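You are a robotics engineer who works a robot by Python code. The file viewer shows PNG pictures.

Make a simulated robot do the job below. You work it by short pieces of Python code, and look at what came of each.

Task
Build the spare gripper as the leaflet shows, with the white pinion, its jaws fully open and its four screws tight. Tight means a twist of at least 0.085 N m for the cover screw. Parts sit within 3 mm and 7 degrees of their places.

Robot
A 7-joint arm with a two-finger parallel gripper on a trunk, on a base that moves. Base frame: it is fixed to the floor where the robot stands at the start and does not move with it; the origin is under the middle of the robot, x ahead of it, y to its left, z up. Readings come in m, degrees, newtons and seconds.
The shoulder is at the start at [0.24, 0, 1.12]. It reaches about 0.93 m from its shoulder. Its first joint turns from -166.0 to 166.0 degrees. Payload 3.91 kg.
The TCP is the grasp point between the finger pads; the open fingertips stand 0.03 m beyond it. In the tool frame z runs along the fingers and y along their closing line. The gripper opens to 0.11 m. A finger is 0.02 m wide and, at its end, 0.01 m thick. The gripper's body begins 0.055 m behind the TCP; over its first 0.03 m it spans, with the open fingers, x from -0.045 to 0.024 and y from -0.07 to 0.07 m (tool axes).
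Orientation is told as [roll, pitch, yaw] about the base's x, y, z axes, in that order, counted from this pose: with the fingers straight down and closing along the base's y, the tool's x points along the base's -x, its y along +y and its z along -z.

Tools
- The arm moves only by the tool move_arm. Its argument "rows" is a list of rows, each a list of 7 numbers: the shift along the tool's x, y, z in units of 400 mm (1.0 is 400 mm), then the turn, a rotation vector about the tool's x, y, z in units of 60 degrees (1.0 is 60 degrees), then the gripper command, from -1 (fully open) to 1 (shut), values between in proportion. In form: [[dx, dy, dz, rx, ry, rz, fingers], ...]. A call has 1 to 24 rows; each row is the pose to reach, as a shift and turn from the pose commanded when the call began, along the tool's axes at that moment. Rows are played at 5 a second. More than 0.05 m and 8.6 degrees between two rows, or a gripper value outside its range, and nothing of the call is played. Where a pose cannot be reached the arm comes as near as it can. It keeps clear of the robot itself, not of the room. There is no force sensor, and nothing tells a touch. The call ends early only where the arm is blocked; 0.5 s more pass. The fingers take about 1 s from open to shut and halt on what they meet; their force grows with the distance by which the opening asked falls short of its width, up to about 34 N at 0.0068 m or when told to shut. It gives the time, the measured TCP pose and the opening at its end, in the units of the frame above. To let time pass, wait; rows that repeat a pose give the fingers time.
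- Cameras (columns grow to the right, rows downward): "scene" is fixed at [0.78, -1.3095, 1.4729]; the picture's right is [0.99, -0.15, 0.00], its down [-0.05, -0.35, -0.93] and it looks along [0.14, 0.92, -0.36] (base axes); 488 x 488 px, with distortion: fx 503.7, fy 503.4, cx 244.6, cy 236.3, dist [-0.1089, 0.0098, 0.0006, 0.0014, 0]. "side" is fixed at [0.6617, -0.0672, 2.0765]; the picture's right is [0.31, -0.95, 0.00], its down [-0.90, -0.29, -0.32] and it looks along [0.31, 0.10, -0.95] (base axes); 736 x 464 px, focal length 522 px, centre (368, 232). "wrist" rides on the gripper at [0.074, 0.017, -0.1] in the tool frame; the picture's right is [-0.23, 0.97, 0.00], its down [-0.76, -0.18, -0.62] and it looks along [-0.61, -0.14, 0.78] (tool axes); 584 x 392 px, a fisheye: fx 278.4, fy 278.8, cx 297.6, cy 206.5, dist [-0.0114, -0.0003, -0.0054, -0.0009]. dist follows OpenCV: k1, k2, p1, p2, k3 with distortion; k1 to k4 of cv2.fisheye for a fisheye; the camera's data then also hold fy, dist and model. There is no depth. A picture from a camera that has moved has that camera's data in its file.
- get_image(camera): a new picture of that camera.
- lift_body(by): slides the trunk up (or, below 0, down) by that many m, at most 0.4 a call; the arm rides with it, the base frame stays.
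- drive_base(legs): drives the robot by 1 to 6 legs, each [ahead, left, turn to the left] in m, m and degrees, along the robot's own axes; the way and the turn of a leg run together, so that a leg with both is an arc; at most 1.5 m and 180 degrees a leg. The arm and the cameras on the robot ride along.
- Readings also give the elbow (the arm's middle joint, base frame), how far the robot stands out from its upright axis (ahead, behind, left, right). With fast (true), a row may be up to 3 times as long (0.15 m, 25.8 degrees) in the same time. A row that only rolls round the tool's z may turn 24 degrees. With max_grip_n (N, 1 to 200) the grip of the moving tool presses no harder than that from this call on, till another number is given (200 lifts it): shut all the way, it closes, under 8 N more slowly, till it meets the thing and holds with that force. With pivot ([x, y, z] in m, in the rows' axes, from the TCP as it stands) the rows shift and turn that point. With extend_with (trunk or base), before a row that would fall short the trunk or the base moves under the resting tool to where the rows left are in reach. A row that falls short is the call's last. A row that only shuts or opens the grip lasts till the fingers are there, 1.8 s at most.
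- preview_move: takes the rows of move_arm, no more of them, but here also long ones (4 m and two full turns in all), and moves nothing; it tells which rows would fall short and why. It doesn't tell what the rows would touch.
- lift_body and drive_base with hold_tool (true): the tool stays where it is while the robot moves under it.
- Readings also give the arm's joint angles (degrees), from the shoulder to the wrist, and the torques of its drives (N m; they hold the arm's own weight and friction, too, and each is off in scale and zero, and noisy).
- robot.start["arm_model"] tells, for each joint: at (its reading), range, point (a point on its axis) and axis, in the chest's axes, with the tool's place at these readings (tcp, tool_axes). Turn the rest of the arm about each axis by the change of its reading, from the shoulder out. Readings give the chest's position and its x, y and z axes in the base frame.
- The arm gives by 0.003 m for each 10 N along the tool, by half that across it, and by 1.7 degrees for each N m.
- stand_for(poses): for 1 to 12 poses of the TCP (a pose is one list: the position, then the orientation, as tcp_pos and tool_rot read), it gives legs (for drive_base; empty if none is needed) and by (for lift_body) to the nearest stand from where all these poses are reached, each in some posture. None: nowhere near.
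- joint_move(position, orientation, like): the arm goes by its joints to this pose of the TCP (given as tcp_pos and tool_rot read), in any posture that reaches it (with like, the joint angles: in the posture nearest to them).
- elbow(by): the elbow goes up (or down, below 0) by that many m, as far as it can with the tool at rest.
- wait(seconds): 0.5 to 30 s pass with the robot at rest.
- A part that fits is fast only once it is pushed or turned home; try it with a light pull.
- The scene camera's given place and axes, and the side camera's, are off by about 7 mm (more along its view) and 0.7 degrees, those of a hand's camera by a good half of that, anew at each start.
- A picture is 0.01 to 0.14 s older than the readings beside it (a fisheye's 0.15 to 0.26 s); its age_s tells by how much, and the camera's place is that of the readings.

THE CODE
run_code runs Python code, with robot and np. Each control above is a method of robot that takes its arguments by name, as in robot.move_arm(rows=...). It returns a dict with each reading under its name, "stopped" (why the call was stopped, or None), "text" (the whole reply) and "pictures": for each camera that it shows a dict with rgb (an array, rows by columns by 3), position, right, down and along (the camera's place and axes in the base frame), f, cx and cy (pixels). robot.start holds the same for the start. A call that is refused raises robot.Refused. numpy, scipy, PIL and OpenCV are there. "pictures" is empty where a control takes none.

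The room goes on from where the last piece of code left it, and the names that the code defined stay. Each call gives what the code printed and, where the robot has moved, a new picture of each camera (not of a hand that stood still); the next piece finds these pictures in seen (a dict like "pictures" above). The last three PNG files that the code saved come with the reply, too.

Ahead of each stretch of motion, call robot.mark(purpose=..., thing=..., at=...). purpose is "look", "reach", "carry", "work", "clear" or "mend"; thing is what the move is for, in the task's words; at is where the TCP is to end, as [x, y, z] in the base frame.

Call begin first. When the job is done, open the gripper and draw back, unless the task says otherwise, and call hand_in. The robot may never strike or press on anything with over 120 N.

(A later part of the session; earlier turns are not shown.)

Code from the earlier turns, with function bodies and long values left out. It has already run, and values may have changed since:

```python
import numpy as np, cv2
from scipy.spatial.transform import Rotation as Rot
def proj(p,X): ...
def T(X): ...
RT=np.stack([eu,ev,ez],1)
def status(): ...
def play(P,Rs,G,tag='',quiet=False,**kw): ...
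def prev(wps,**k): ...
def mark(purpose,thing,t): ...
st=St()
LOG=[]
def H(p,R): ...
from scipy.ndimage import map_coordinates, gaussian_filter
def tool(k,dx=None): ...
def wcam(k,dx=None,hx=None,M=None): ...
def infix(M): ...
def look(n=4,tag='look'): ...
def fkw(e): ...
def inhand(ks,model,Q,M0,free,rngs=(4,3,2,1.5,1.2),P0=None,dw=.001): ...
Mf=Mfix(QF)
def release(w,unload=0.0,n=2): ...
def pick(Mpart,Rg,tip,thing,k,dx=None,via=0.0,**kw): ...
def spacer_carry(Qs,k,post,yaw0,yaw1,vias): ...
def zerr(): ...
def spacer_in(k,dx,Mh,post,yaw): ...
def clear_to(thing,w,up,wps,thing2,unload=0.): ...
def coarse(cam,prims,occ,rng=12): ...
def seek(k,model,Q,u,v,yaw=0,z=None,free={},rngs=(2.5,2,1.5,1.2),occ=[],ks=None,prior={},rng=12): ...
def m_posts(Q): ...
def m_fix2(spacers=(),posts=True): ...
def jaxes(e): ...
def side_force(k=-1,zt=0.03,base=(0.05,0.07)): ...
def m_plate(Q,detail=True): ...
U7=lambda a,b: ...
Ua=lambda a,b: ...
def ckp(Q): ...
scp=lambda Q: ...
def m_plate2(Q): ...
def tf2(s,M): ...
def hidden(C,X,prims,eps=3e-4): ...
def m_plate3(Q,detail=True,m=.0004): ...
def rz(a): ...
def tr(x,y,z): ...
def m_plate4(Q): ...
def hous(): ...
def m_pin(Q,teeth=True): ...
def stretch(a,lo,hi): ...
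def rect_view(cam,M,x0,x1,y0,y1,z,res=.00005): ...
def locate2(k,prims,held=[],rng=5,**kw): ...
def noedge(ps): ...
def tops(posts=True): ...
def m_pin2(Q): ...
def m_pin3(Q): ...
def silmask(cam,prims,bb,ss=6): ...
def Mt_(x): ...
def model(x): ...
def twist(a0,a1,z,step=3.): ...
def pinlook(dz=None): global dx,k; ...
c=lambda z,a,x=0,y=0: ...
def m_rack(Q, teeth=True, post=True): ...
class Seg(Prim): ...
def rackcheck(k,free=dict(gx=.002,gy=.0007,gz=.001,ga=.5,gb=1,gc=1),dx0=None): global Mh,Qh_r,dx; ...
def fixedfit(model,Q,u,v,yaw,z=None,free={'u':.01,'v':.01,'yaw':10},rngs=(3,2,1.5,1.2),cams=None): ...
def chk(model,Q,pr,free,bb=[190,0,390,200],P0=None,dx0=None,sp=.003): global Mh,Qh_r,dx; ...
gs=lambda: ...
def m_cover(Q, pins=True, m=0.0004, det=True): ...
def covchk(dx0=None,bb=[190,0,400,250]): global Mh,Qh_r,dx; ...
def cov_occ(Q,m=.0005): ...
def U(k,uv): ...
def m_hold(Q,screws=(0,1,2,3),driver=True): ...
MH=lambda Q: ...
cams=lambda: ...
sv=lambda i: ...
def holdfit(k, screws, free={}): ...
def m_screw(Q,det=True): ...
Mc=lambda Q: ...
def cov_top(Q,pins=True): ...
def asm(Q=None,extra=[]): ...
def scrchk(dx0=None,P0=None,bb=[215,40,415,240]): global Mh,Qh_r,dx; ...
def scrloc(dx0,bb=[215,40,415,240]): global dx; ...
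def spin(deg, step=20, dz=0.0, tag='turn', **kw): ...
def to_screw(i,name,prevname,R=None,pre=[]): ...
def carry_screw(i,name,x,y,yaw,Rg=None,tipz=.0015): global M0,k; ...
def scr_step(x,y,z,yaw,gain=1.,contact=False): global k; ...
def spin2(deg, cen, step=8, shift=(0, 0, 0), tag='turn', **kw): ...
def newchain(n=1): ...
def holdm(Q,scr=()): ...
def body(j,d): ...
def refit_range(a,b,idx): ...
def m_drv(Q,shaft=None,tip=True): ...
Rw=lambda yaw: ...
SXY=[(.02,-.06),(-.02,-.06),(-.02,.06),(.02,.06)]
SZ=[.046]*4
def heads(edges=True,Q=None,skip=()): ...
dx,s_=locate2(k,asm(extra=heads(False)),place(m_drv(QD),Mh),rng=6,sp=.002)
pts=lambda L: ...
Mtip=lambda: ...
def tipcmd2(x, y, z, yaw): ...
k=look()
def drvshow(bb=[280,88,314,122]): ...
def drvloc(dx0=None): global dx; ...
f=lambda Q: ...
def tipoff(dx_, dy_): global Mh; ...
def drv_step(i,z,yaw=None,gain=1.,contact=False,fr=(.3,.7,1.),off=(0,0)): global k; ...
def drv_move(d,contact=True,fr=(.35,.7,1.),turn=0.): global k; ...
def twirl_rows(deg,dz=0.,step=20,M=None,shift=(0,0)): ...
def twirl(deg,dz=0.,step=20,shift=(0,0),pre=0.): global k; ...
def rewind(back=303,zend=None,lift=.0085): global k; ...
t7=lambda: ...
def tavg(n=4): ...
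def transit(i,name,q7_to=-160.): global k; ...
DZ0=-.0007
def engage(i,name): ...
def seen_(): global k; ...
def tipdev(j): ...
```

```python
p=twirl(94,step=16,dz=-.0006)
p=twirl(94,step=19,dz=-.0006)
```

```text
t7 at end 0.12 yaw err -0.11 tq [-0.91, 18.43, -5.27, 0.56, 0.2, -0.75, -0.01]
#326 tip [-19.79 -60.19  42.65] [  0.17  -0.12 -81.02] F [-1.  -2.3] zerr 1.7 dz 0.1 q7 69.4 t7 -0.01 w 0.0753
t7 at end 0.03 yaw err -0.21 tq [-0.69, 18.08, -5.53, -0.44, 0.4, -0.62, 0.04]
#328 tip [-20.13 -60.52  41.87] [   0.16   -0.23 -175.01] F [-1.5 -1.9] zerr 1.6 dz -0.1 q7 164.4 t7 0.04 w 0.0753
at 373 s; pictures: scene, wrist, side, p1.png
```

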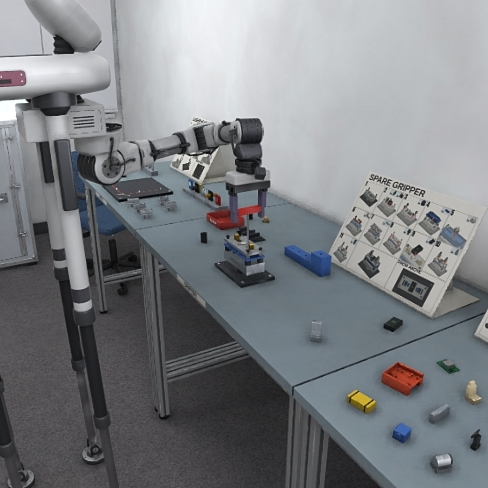

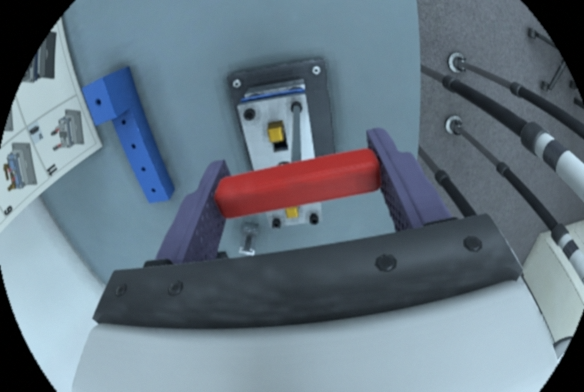

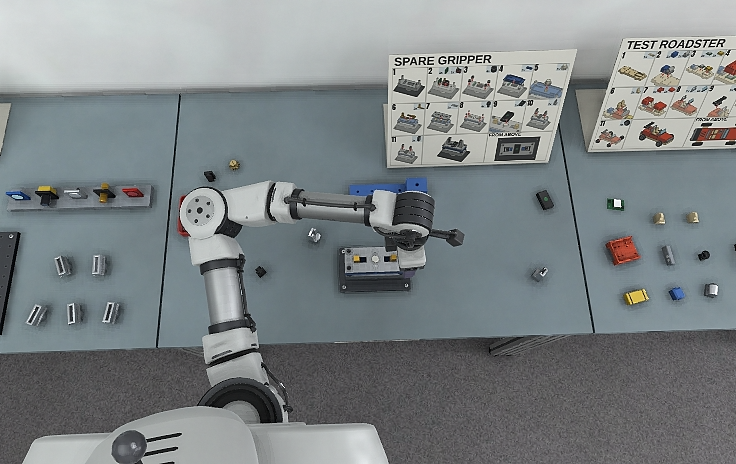

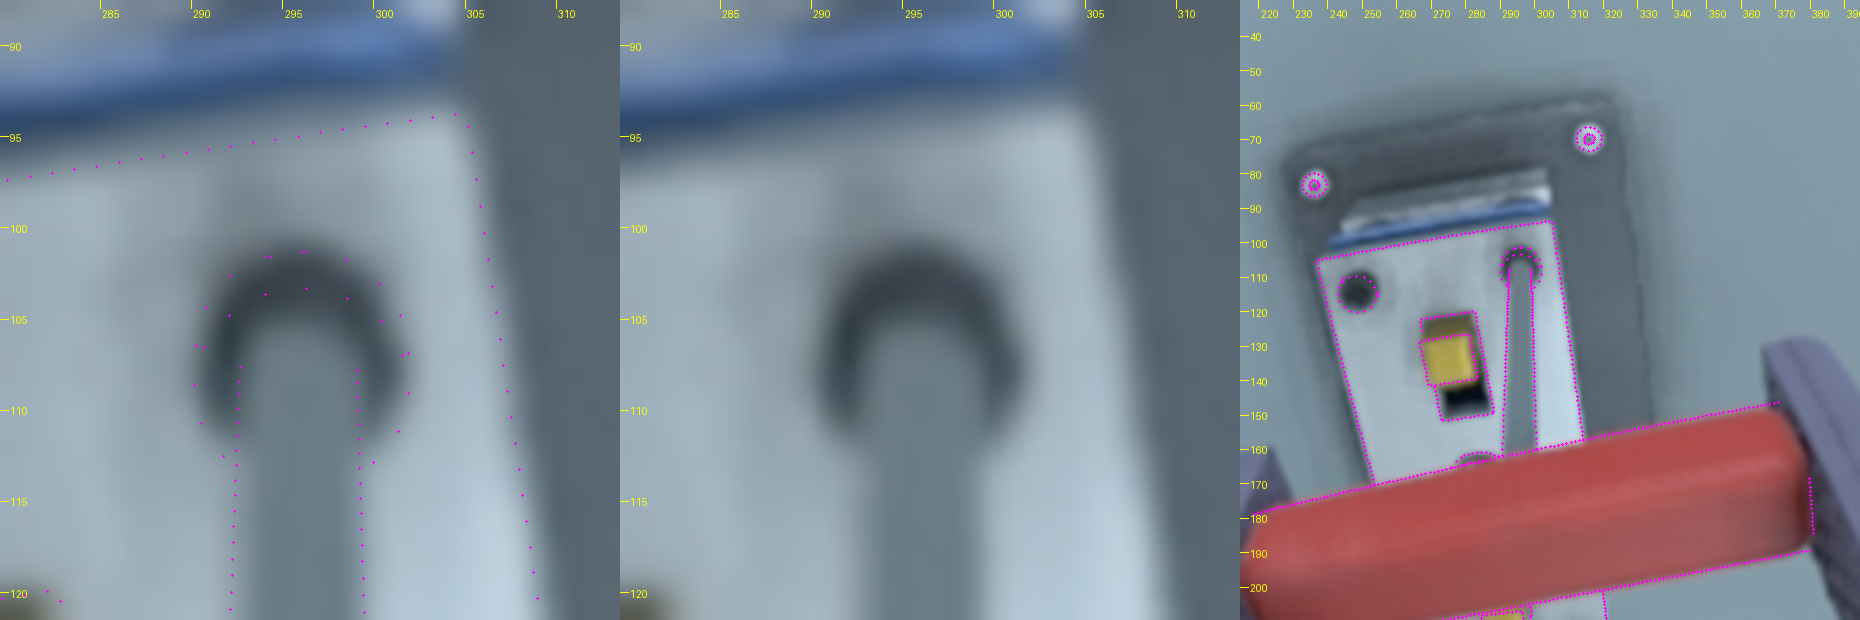

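```python
p=rewind(back=330,lift=.006)
d=np.array(SXY[1])-p[:2]/1000; print(d)
assert np.hypot(*d)<.0012
p=drv_move([d[0]*.8,d[1]*.8,(39.3-p[2])/1000],fr=(.4,.7,1.))
```

```text
coarse [0.5 1.5]
#330 tip [-19.2  -59.74  44.64] [  0.06  -0.18 155.27] F [0.2 0.2] zerr -0.1 dz -2.3 q7 -160.8 t7 -0.03 w 0.0753
[-0.001  -0.0003]
#332 tip [-20.04 -60.16  39.38] [  0.22  -0.17 155.22] F [-0.2 -0.3] zerr -0.1 dz -2.2 q7 -161.1 t7 -0.02 w 0.0753
at 379 s; pictures: scene, wrist, side, p1.png
```

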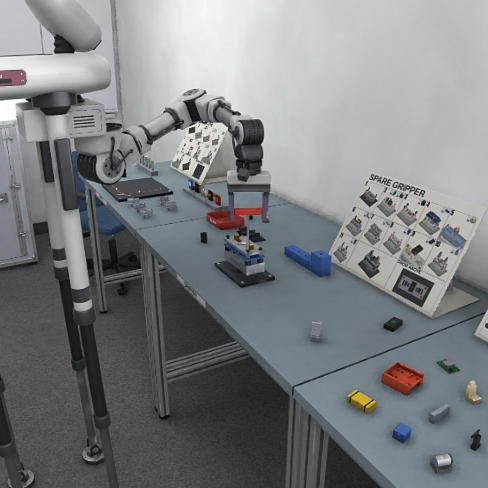

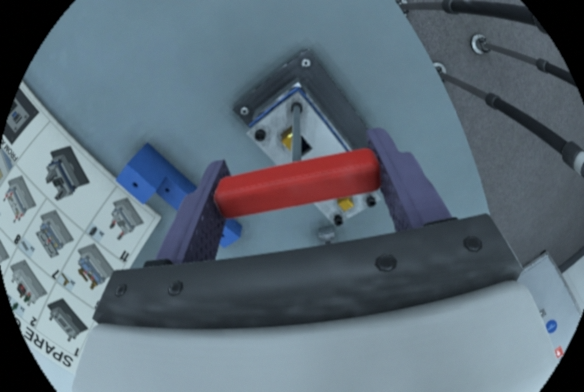

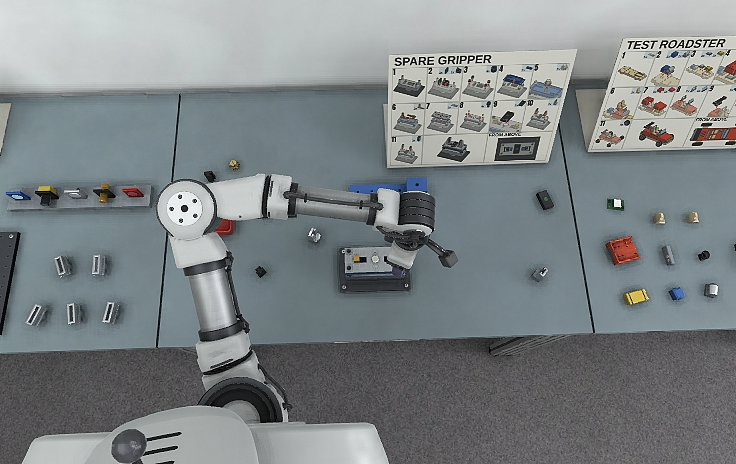

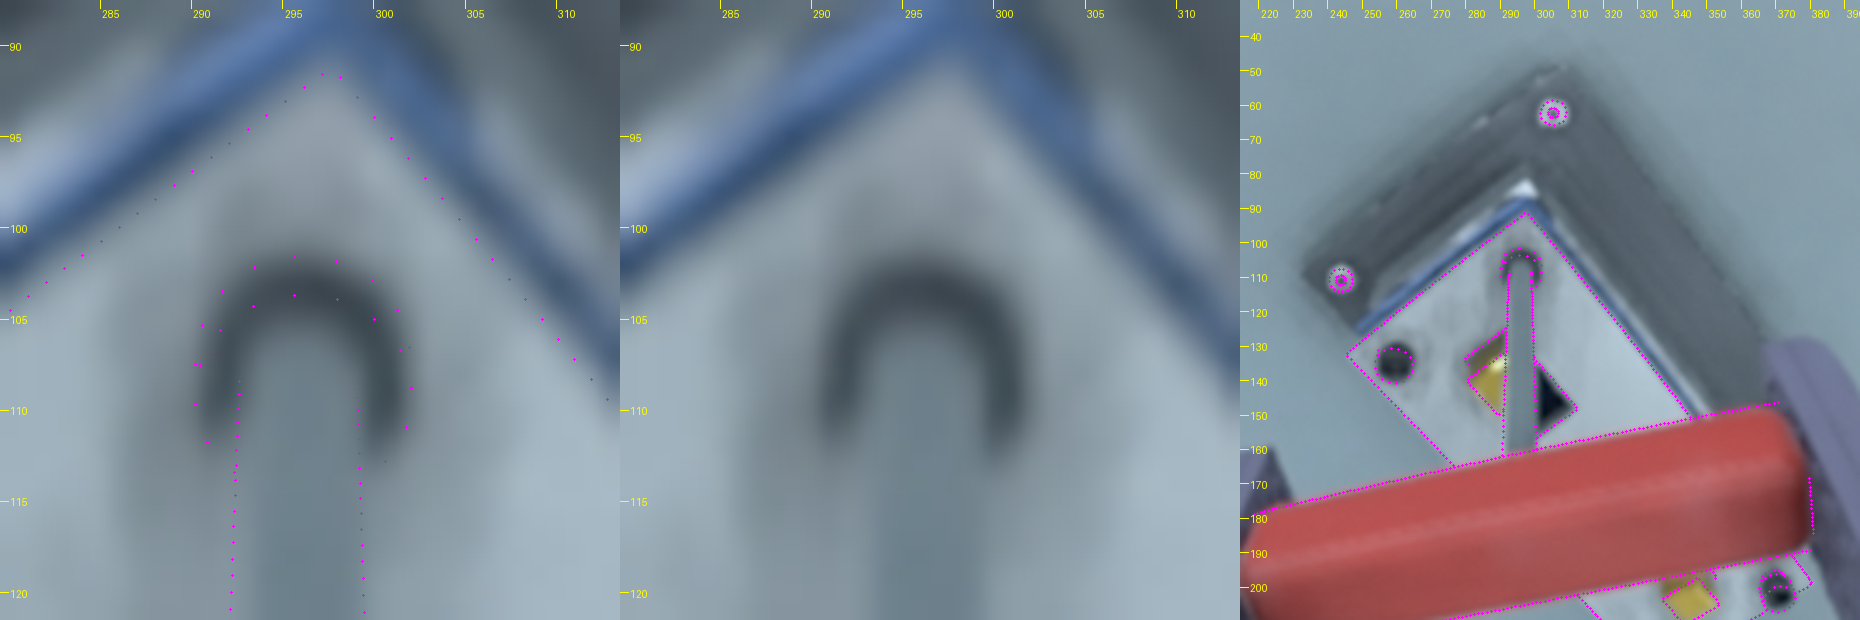

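```python
p=twirl(328,step=23.5,pre=-.001,dz=-.0009)
def stroke(i,zbot,deg=None,back=303):
    # lift out, wind back five flats, re-enter, turn
    p=rewind(back=back,lift=.008)
    d=np.array(SXY[i])-p[:2]/1000
    assert np.hypot(*d)<.0012, d
    deg=min(300 if deg is None else deg,167-LOG[k]['q'][6]); dz=zbot/1000-.0012-p[2]/1000; p0=st.p.copy()
    P=[p0+RT@np.r_[d*.7,dz*a] for a in(.45,.8,1.)]
    P2,R2=twirl_rows(deg,dz=-deg/360*.001,step=23.5,M=H(P[-1],st.R))
    play(P+P2,[st.R]*3+R2,[st.g]*(3+len(P2)),'stroke',quiet=True); LOG[-1]['contact']=True
    return seen_()
SXY[1]=(-.0202,-.0602)
if abs(t7())<.1:
    zb=p[2]; p=stroke(1,zb+.3)
    if abs(t7())<.1 and p[2]<zb: zb=p[2]; p=stroke(1,zb+.3)
```

```text
t7 at end -0.01 yaw err -0.11 tq [1.11, 18.24, -5.17, 0.34, 0.08, -0.21, 0.0]
#334 tip [-20.21 -60.66  38.68] [   0.08    0.05 -172.87] F [-0.3 -0.8] zerr 0.2 dz -1.0 q7 161.6 t7 0.0 w 0.0753
coarse [1.  1.5]
#336 tip [-20.51 -59.91  43.04] [ -0.04  -0.35 130.07] F [ 0.1 -0.2] zerr -1.6 dz -3.7 q7 -137.3 t7 0.07 w 0.0753
t7 0.02 #338 tip [-20.19 -61.09  37.99] [   0.28   -0.18 -169.94] F [ 0.  -2.2] zerr -1.7 dz -2.6 q7 158.9 t7 0.01 w 0.0753
coarse [0.5 1.5]
#340 tip [-20.5  -59.81  44.53] [ -0.02  -0.31 132.95] F [0.3 0.1] zerr -2.5 dz -3.1 q7 -140.1 t7 -0.02 w 0.0753
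t7 -0.07 #342 tip [-20.08 -60.98  37.14] [  -0.16   -0.1  -166.6 ] F [0.1 0.1] zerr -0.7 dz -2.2 q7 155.4 t7 -0.04 w 0.0753
at 399 s; pictures: scene, wrist, side, p1.png
```

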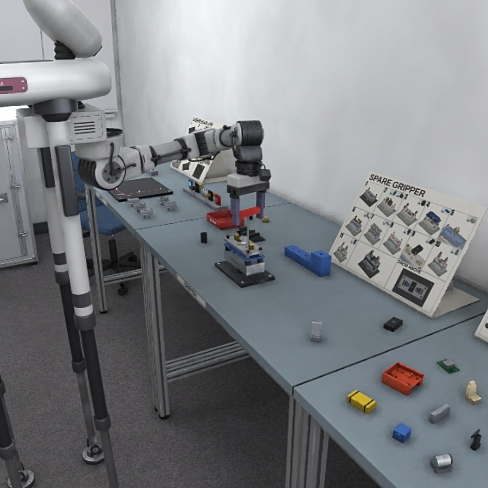

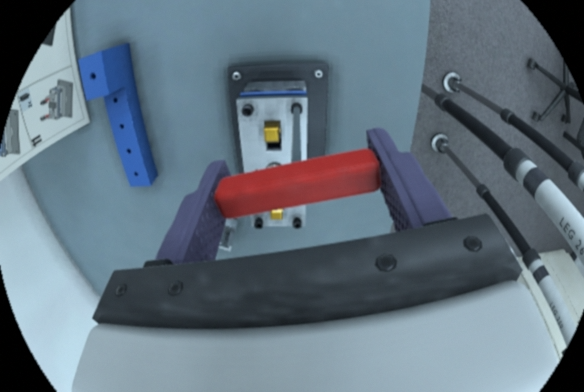

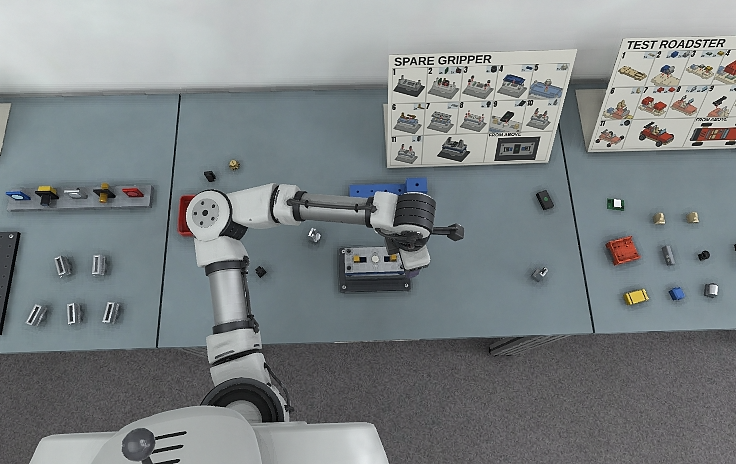

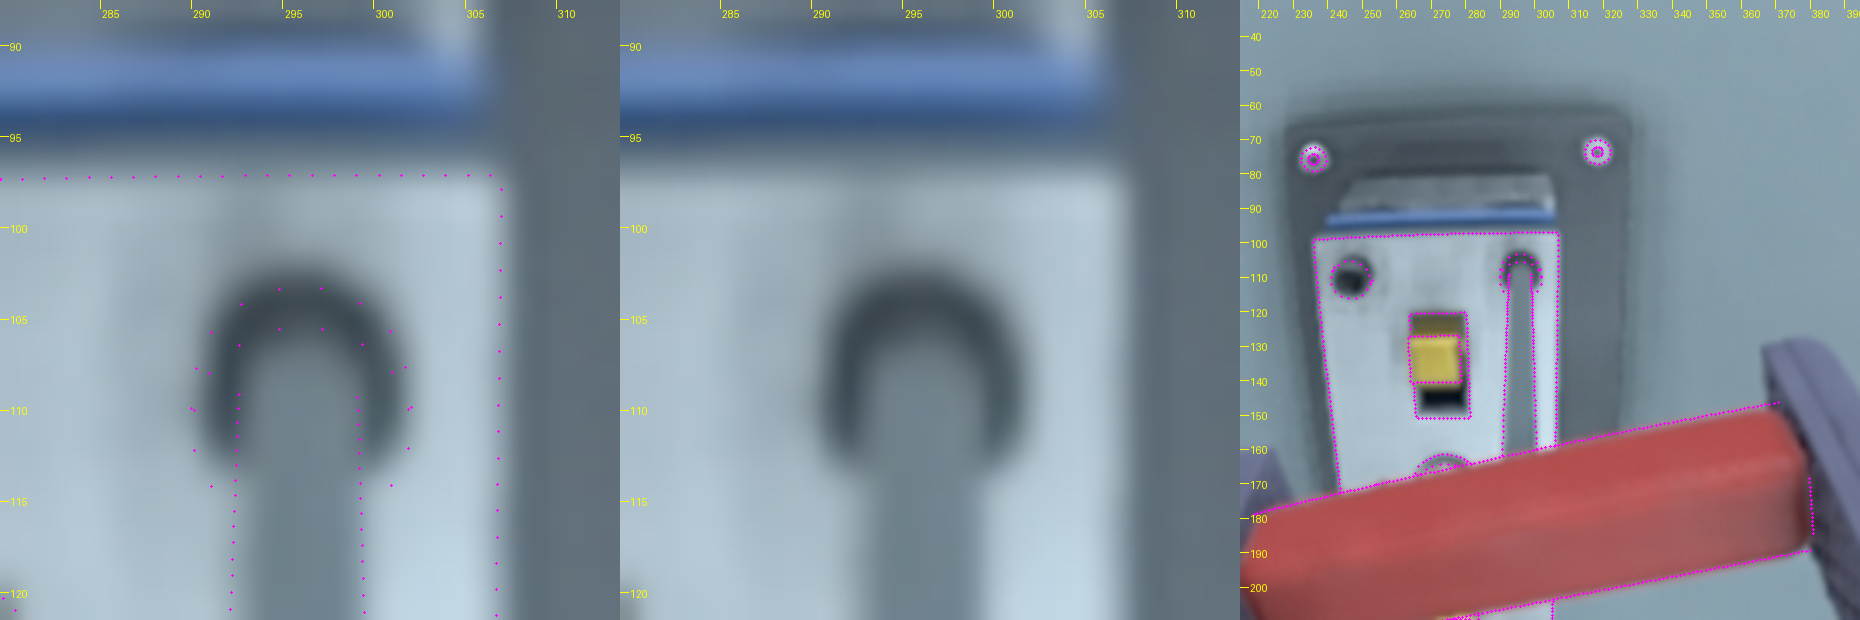

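```python
tipoff(-.0005,0)
def finish(i,first):
    global p
    p=stroke(i,p[2]+.2,deg=first); tot=first; hist=[(tot,t7())]
    while LOG[k]['q'][6]<150 and not (t7()>.165 and len(hist)>1 and hist[-2][1]>.1):
        a=min(40 if t7()<.07 else 22,168-LOG[k]['q'][6]); p=twirl(a,step=14); tot+=a; hist.append((tot,t7()))
    print(np.round(hist,3))
finish(1,150)
```

```text
coarse [0.5 1.5]
#344 tip [-20.15 -59.59  43.34] [ -0.27  -0.51 136.14] F [ 0.3 -0.1] zerr -1.2 dz -3.0 q7 -142.7 t7 -0.02 w 0.0753
t7 0.0 #346 tip [-20.15 -59.7   37.16] [  0.47   0.1  -13.6 ] F [-0.6 -1.6] zerr 0.3 dz -1.6 q7 2.4 t7 -0.04 w 0.0753
t7 at end 0.02 yaw err 0.2 tq [-0.02, 19.41, -7.23, -0.41, 0.21, -0.33, -0.02]
#348 tip [-19.76 -59.98  37.2 ] [  0.44   0.69 -53.87] F [-0.7 -1.1] zerr -0.3 dz -1.5 q7 42.5 t7 -0.02 w 0.0753
t7 at end 0.06 yaw err 0.09 tq [-0.76, 19.54, -7.41, -0.24, 0.19, -0.42, 0.03]
#350 tip [-19.77 -60.48  37.04] [ -0.24   0.4  -93.84] F [-0.7 -1.4] zerr -1.1 dz -1.7 q7 83.0 t7 0.03 w 0.0753
t7 at end 0.16 yaw err 0.49 tq [0.42, 21.14, -7.06, -0.33, 0.28, -0.62, 0.16]
#352 tip [-19.95 -60.58  37.1 ] [  -0.23    0.04 -133.43] F [-1.1 -1.9] zerr -0.2 dz -1.6 q7 122.4 t7 0.16 w 0.0753
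t7 at end 0.28 yaw err 0.49 tq [1.43, 20.42, -7.35, 0.06, 0.12, 0.28, 0.14]
#354 tip [-20.15 -60.67  36.73] [  -0.06    0.09 -155.49] F [-0.1  0.7] zerr -0.1 dz -2.0 q7 144.6 t7 0.14 w 0.0753
[[150.     -0.02 ]
 [190.      0.   ]
 [230.      0.045]
 [270.      0.16 ]
 [292.      0.21 ]]
at 412 s; pictures: scene, wrist, side, p1.png
```

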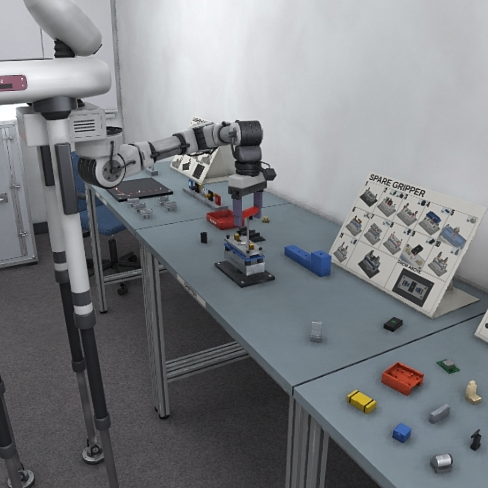

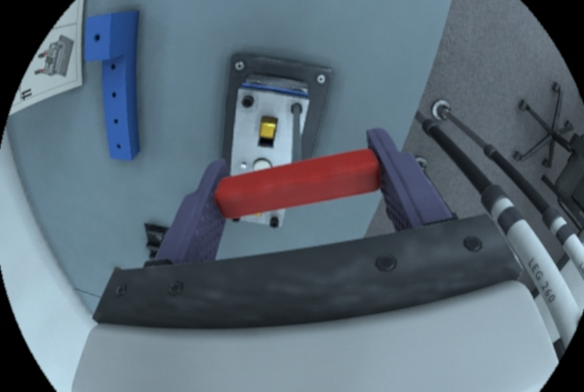

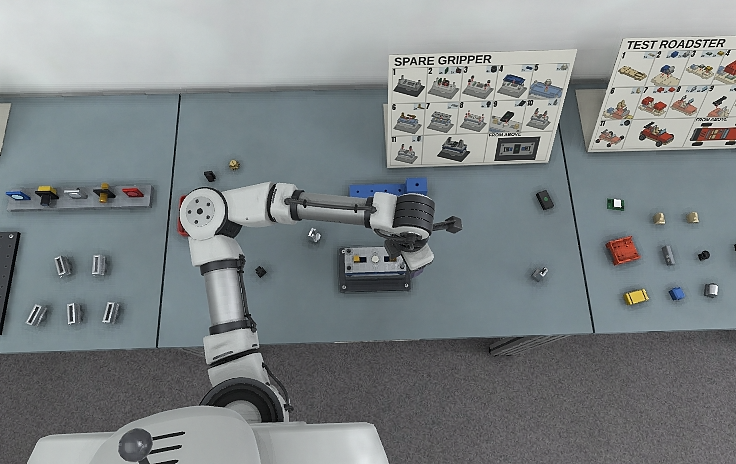

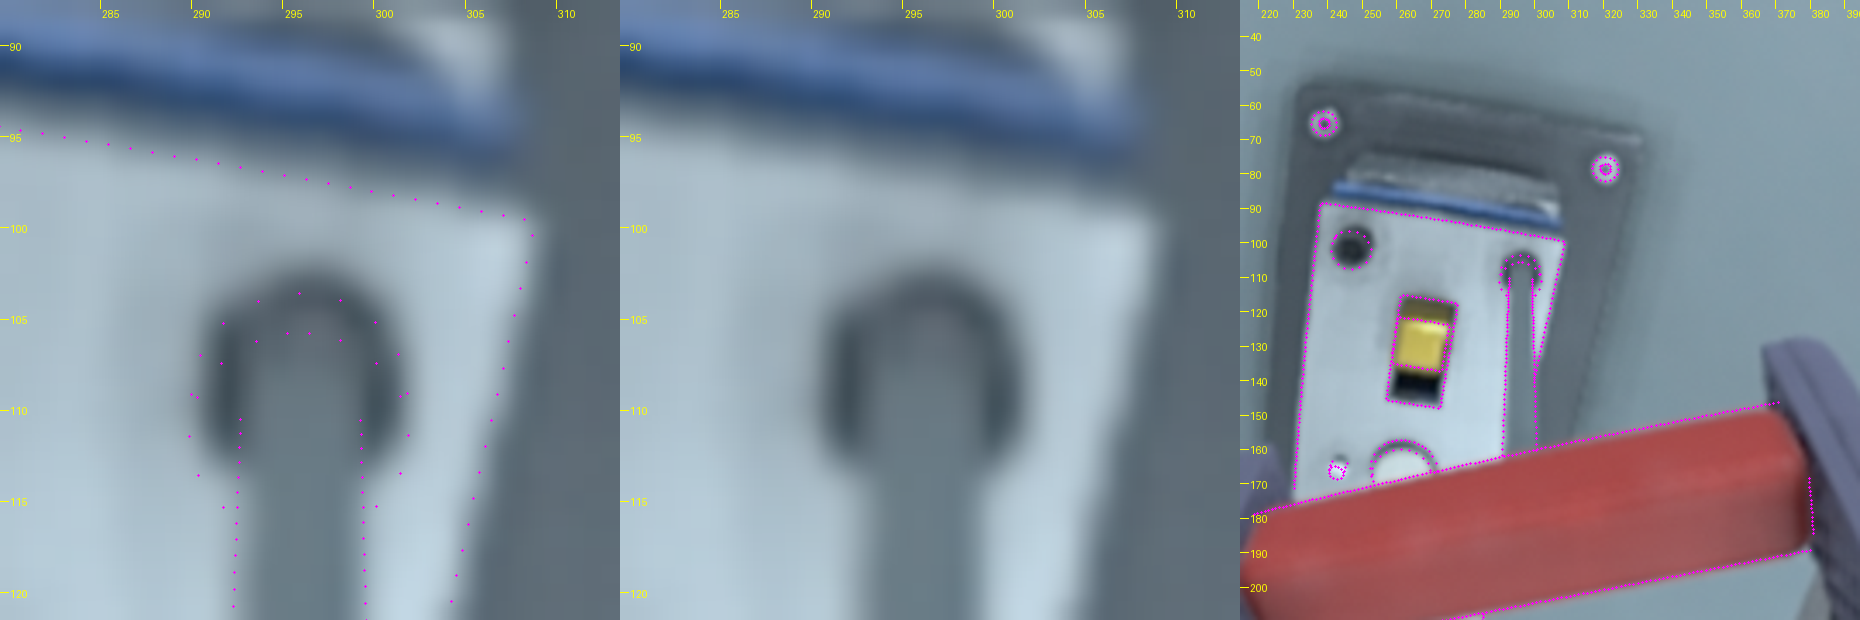

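```python
SZ[1]=.0422; tipoff(-.0004,0)
def transit(i,name,q7_to=-160.,daz=0.):
    global k
    Xt=tool(k,dx)@Mtip(); cur,a=infix(Xt); cur=cur/1000; x,y=SXY[i]
    back=LOG[k]['q'][6]-q7_to+daz
    M=H(st.p,st.R); Mt=Mtip(); Mi=np.linalg.inv(Mt); X0=M@Mt
    lev=np.cross(Xt[:3,2],[0,0,1.])
    zfree=cur[2]-(dx[2]-DZ0)          # commanded tip height
    d=Mf[:3,:3]@np.array([x-cur[0],y-cur[1],0]); up=.0475-zfree
    n=int(np.ceil((back-3)/22)); P=[];Rs=[]
    def add(ang,f,h):
        X=H(X0[:3,3]+d*f+[0,0,h],Rot.from_rotvec(lev*f).as_matrix()@X0[:3,:3])@rz(ang)@Mi; P.append(X[:3,3]); Rs.append(X[:3,:3])
    add(3,0,.001); add(3,0,up*.6); add(3,0,up+.003)
    for j in range(1,n+1):
        s=j/n; add(3+(back-3)*s,min(1,(1-np.cos(np.pi*min(1,s*1.15)))/2),up+.003*(1-max(0,s*4-3)))
    mark('reach',name,T(P[-1]))
    prev([(T(P[-1]),None)])
    play(P,Rs,[st.g]*len(P),'transit',quiet=True,fast=True)
    k=look(); p=drvloc(); status(); return p
DZ0=-.0022
p=transit(2,'front left screw',-158,daz=6)
```

```text
5 rows; every row is in reach
coarse [1.  0.5]
#356 tip [-19.18  60.12  48.95] [ -0.19  -0.52 152.68] F [-0.1  0.4] zerr -0.5 dz -0.8 q7 -149.4 t7 0.03 w 0.0753
#356 t 416.0 T [-0.0219  0.0553  1.0717] rpy [ 1.2  0.9 62.5] w 0.0753 | meas-cmd mm [1.1 1.  0.1] deg [-0.    0.1  -0.02] stopped None
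   q [-42.0, 110.3, 78.7, 128.3, -114.2, -85.7, -149.4] tq [0.78, 15.6, -6.83, -1.01, 0.08, 0.21, 0.03] elbow [-0.0656  0.4157  1.2873] chest z 1.1561
at 416 s; pictures: scene, wrist, side, p1.png
```

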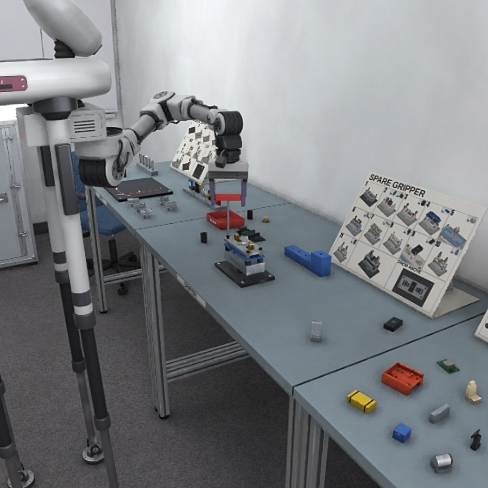

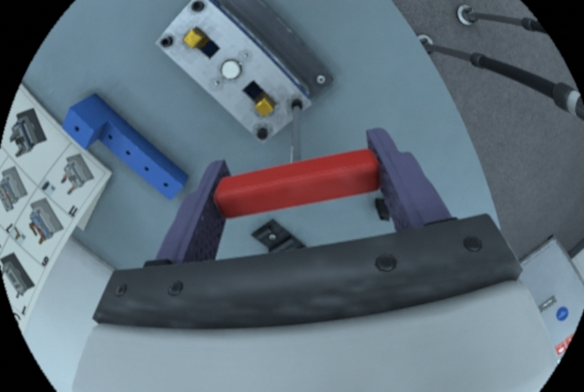

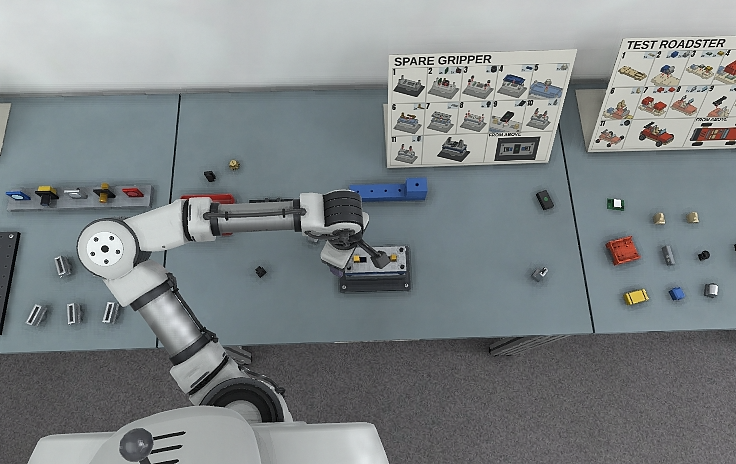

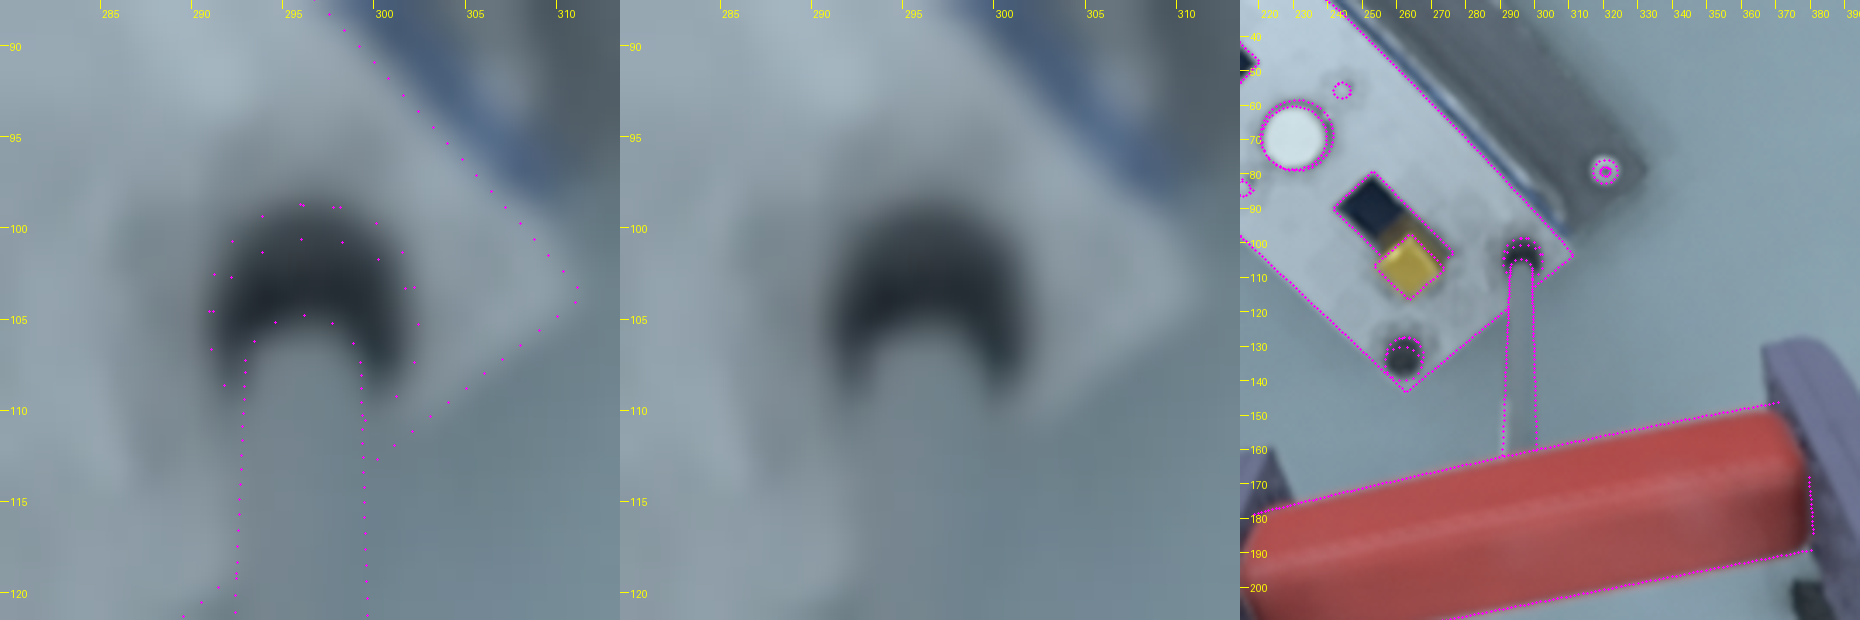

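```python
SXY[2]=(-.0201,.0599)
d=np.array(SXY[2])-p[:2]/1000
p=drv_move([d[0]*.8,d[1]*.8,(45-p[2])/1000],contact=False,fr=(.5,1.))
d=np.array(SXY[2])-p[:2]/1000
if np.hypot(*d)<.0009: p=engage(2,'front left screw')
```

```text
#358 tip [-20.6   59.8   44.52] [ -0.09  -0.48 152.61] F [ 0.2 -0.4] zerr -0.6 dz -1.2 q7 -149.8 t7 0.05 w 0.0753
lateral [0.5 0.1]
t7 0.16 #360 tip [-20.5   59.97  41.43] [ 0.32 -0.06 80.72] F [-1.1 -2. ] zerr 0.6 dz 0.9 q7 -82.1 t7 0.05 w 0.0753
at 420 s; pictures: scene, wrist, side, p1.png
```

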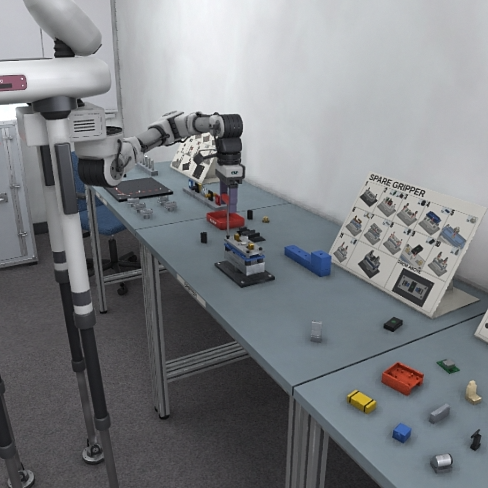

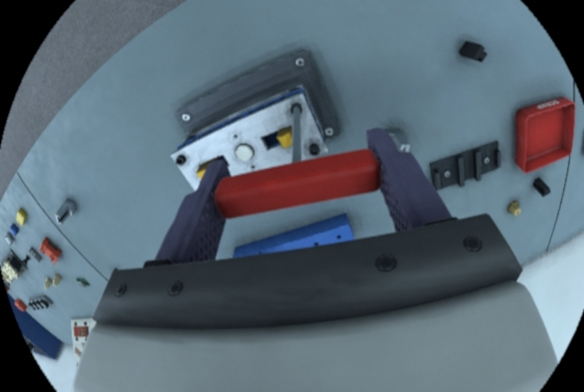

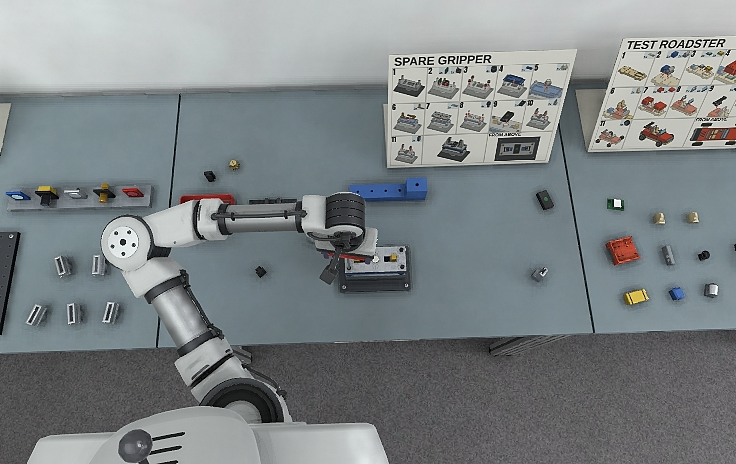

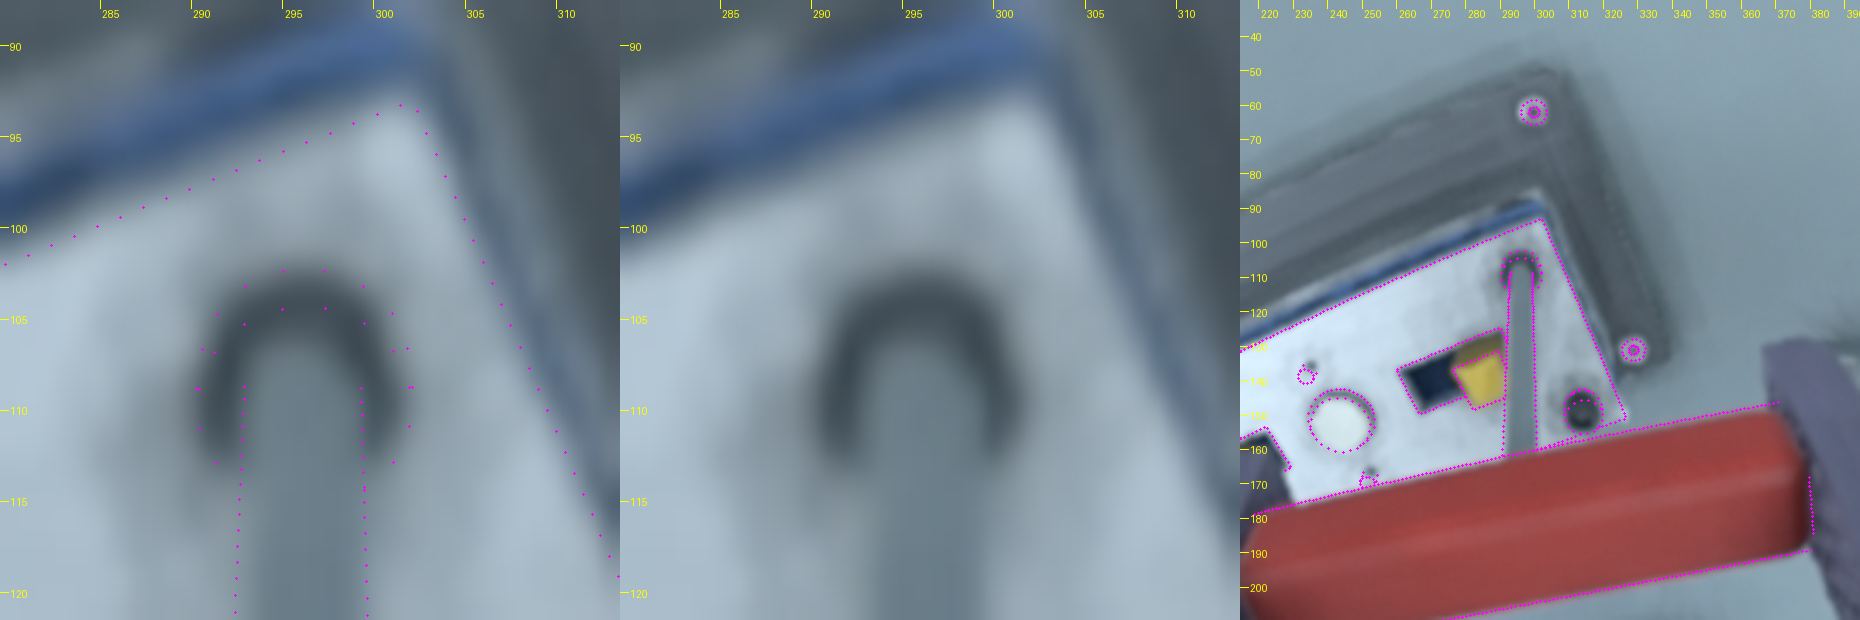

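```python
p=twirl(246,step=23,dz=-.0006,shift=(-.0003,-.0005))
```

```text
t7 at end 0.08 yaw err -0.41 tq [0.3, 16.71, -5.44, 0.14, 0.13, -0.3, 0.06]
#362 tip [-20.15  58.9   40.3 ] [  -0.37    0.01 -165.65] F [-0.3 -1.1] zerr 0.8 dz 0.4 q7 162.6 t7 0.06 w 0.0753
at 423 s; pictures: scene, wrist, side, p1.png
```

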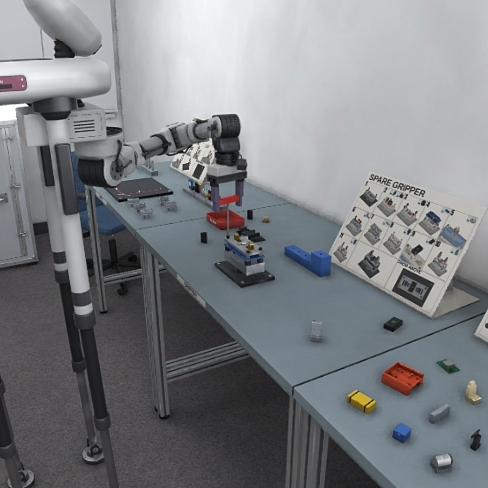

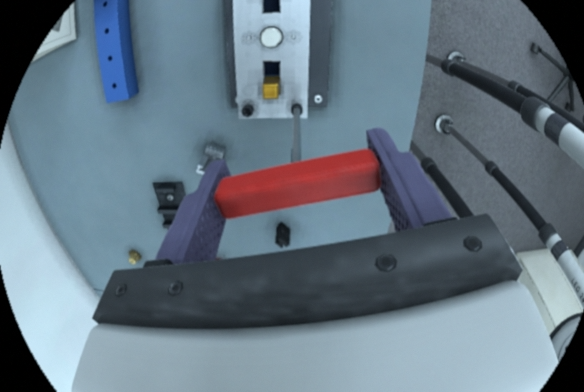

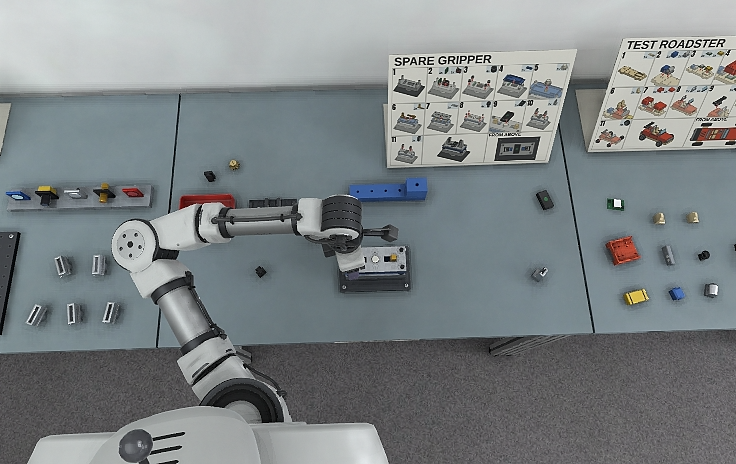

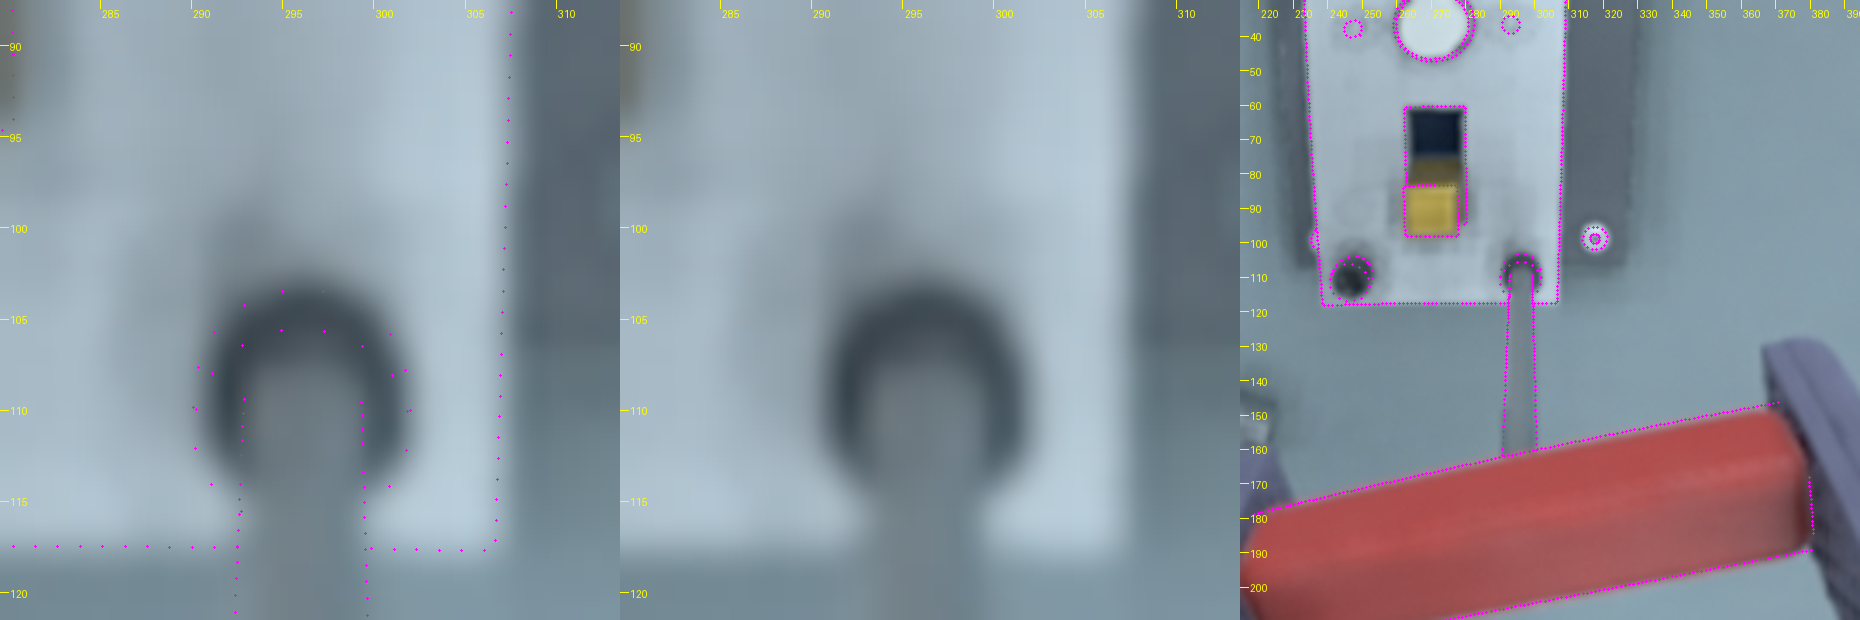

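```python
e=LOG[k]; J=jaxes(e); tip=fkw(e)[0]; print('j2 per N up',-J[1][0]@np.cross(tip-J[1][1],[0,0,1]))
def tiprow(j):
    im=np.asarray(LOG[j]['pics']['wrist']['rgb'],np.float32).mean(2); rows=np.arange(101,110,.05)
    pr_=np.mean([map_coordinates(im,[rows,np.full_like(rows,c_)],order=3) for c_ in(295.4,296,296.6)],0); i0=pr_[:130].argmin()
    lo=pr_[i0]; hi=pr_[min(len(rows)-1,i0+70):].max() if i0+70<len(rows) else pr_[-1]; i=i0+np.argmax(pr_[i0:]>(lo+hi)/2); return rows[i],hi-lo
def modelrow(): 
    return proj(wcam(k,M=np.eye(4)),(Mtip()@np.array([0,.0026,0,1]))[:3])[1]
print([(j,np.round(tiprow(j),2)) for j in(222,224,226,240,252,276,296,320,330,336,340,344,356,358)],modelrow())
```

```text
j2 per N up -0.1482892813002441
[(222, array([103.85,  69.93])), (224, array([104.1 ,  60.43])), (226, array([104.  ,  63.69])), (240, array([104.3 ,  59.17])), (252, array([104.3 ,  60.28])), (276, array([104.85,  41.54])), (296, array([104.7 ,  59.92])), (320, array([105.15,  54.99])), (330, array([105.3 ,  68.08])), (336, array([105.4,  49.8])), (340, array([105.65,  40.64])), (344, array([105.8 ,  55.88])), (356, array([105.75,  73.67])), (358, array([106.1 ,  57.05]))] 104.84409140499666
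at 423 s; pictures: none, as the robot has not moved
```

```python
def tipupd():
    r,c_=tiprow(k); e=r-.7-modelrow()
    if c_>25 and abs(e)<2.5: tipoff(-e*.00087*.8,0)
    p=infix(tool(k,dx)@Mtip())[0]; print('   tiprow %.2f err %.2f ->'%(r,e),p,np.round(Mtip()[:2,3]*1000,2)); return p
def stroke(i,zbot,deg=None,back=303):
    rewind(back=back,lift=.008); p=tipupd()
    d=np.array(SXY[i])-p[:2]/1000
    if np.hypot(*d)>.001:
        drv_move([d[0]*.8,d[1]*.8,(zbot+3.5-p[2])/1000],contact=False,fr=(1.,)); p=tipupd(); d=np.array(SXY[i])-p[:2]/1000
    assert np.hypot(*d)<.0012, d
    deg=min(300 if deg is None else deg,167-LOG[k]['q'][6]); dz=zbot/1000-.0010-p[2]/1000; p0=st.p.copy()
    P=[p0+RT@np.r_[d*.7,dz*a] for a in(.45,.8,1.)]
    P2,R2=twirl_rows(deg,dz=-deg/360*.001,step=23.5,M=H(P[-1],st.R))
    play(P+P2,[st.R]*3+R2,[st.g]*(3+len(P2)),'stroke',quiet=True); LOG[-1]['contact']=True
    return seen_()
for _ in range(3):
    zb=p[2]; p=stroke(2,zb+.3)
    if abs(t7())>.1 or p[2]>zb: break
```

```text
coarse [1. 1.]
#364 tip [-20.18  59.08  45.61] [  0.    -0.44 137.63] F [0.2 0.2] zerr -2.3 dz -1.3 q7 -135.7 t7 0.04 w 0.0753
   tiprow 106.45 err 0.91 -> [-19.75  59.54  45.61] [-2.2  -1.31]
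t7 0.07 #366 tip [-20.02  58.51  39.54] [  -0.28    0.01 -162.61] F [-1.  -2.4] zerr -0.0 dz -0.5 q7 159.8 t7 -0.01 w 0.0753
coarse [0.5 1. ]
#368 tip [-19.98  60.09  45.82] [ -0.29  -0.55 140.61] F [0.1 0. ] zerr -0.7 dz -1.3 q7 -138.6 t7 0.01 w 0.0753
   tiprow 107.50 err 1.25 -> [-19.43  60.77  45.83] [-3.08 -1.31]
#370 tip [-19.47  60.66  43.71] [ -0.74  -0.58 140.57] F [ 0.3 -0.3] zerr -1.0 dz -0.9 q7 -138.6 t7 -0.05 w 0.0753
   tiprow 107.55 err 0.33 -> [-19.32  60.84  43.71] [-3.31 -1.31]
Traceback (most recent call last):
  File "code160", line 17, in <module>
    zb=p[2]; p=stroke(2,zb+.3)
               ~~~~~~^^^^^^^^^
  File "code160", line 10, in stroke
    assert np.hypot(*d)<.0012, d
           ^^^^^^^^^^^^^^^^^^
AssertionError: [-0.0008 -0.0009]
at 436 s; pictures: scene, wrist, side, p1.png
```

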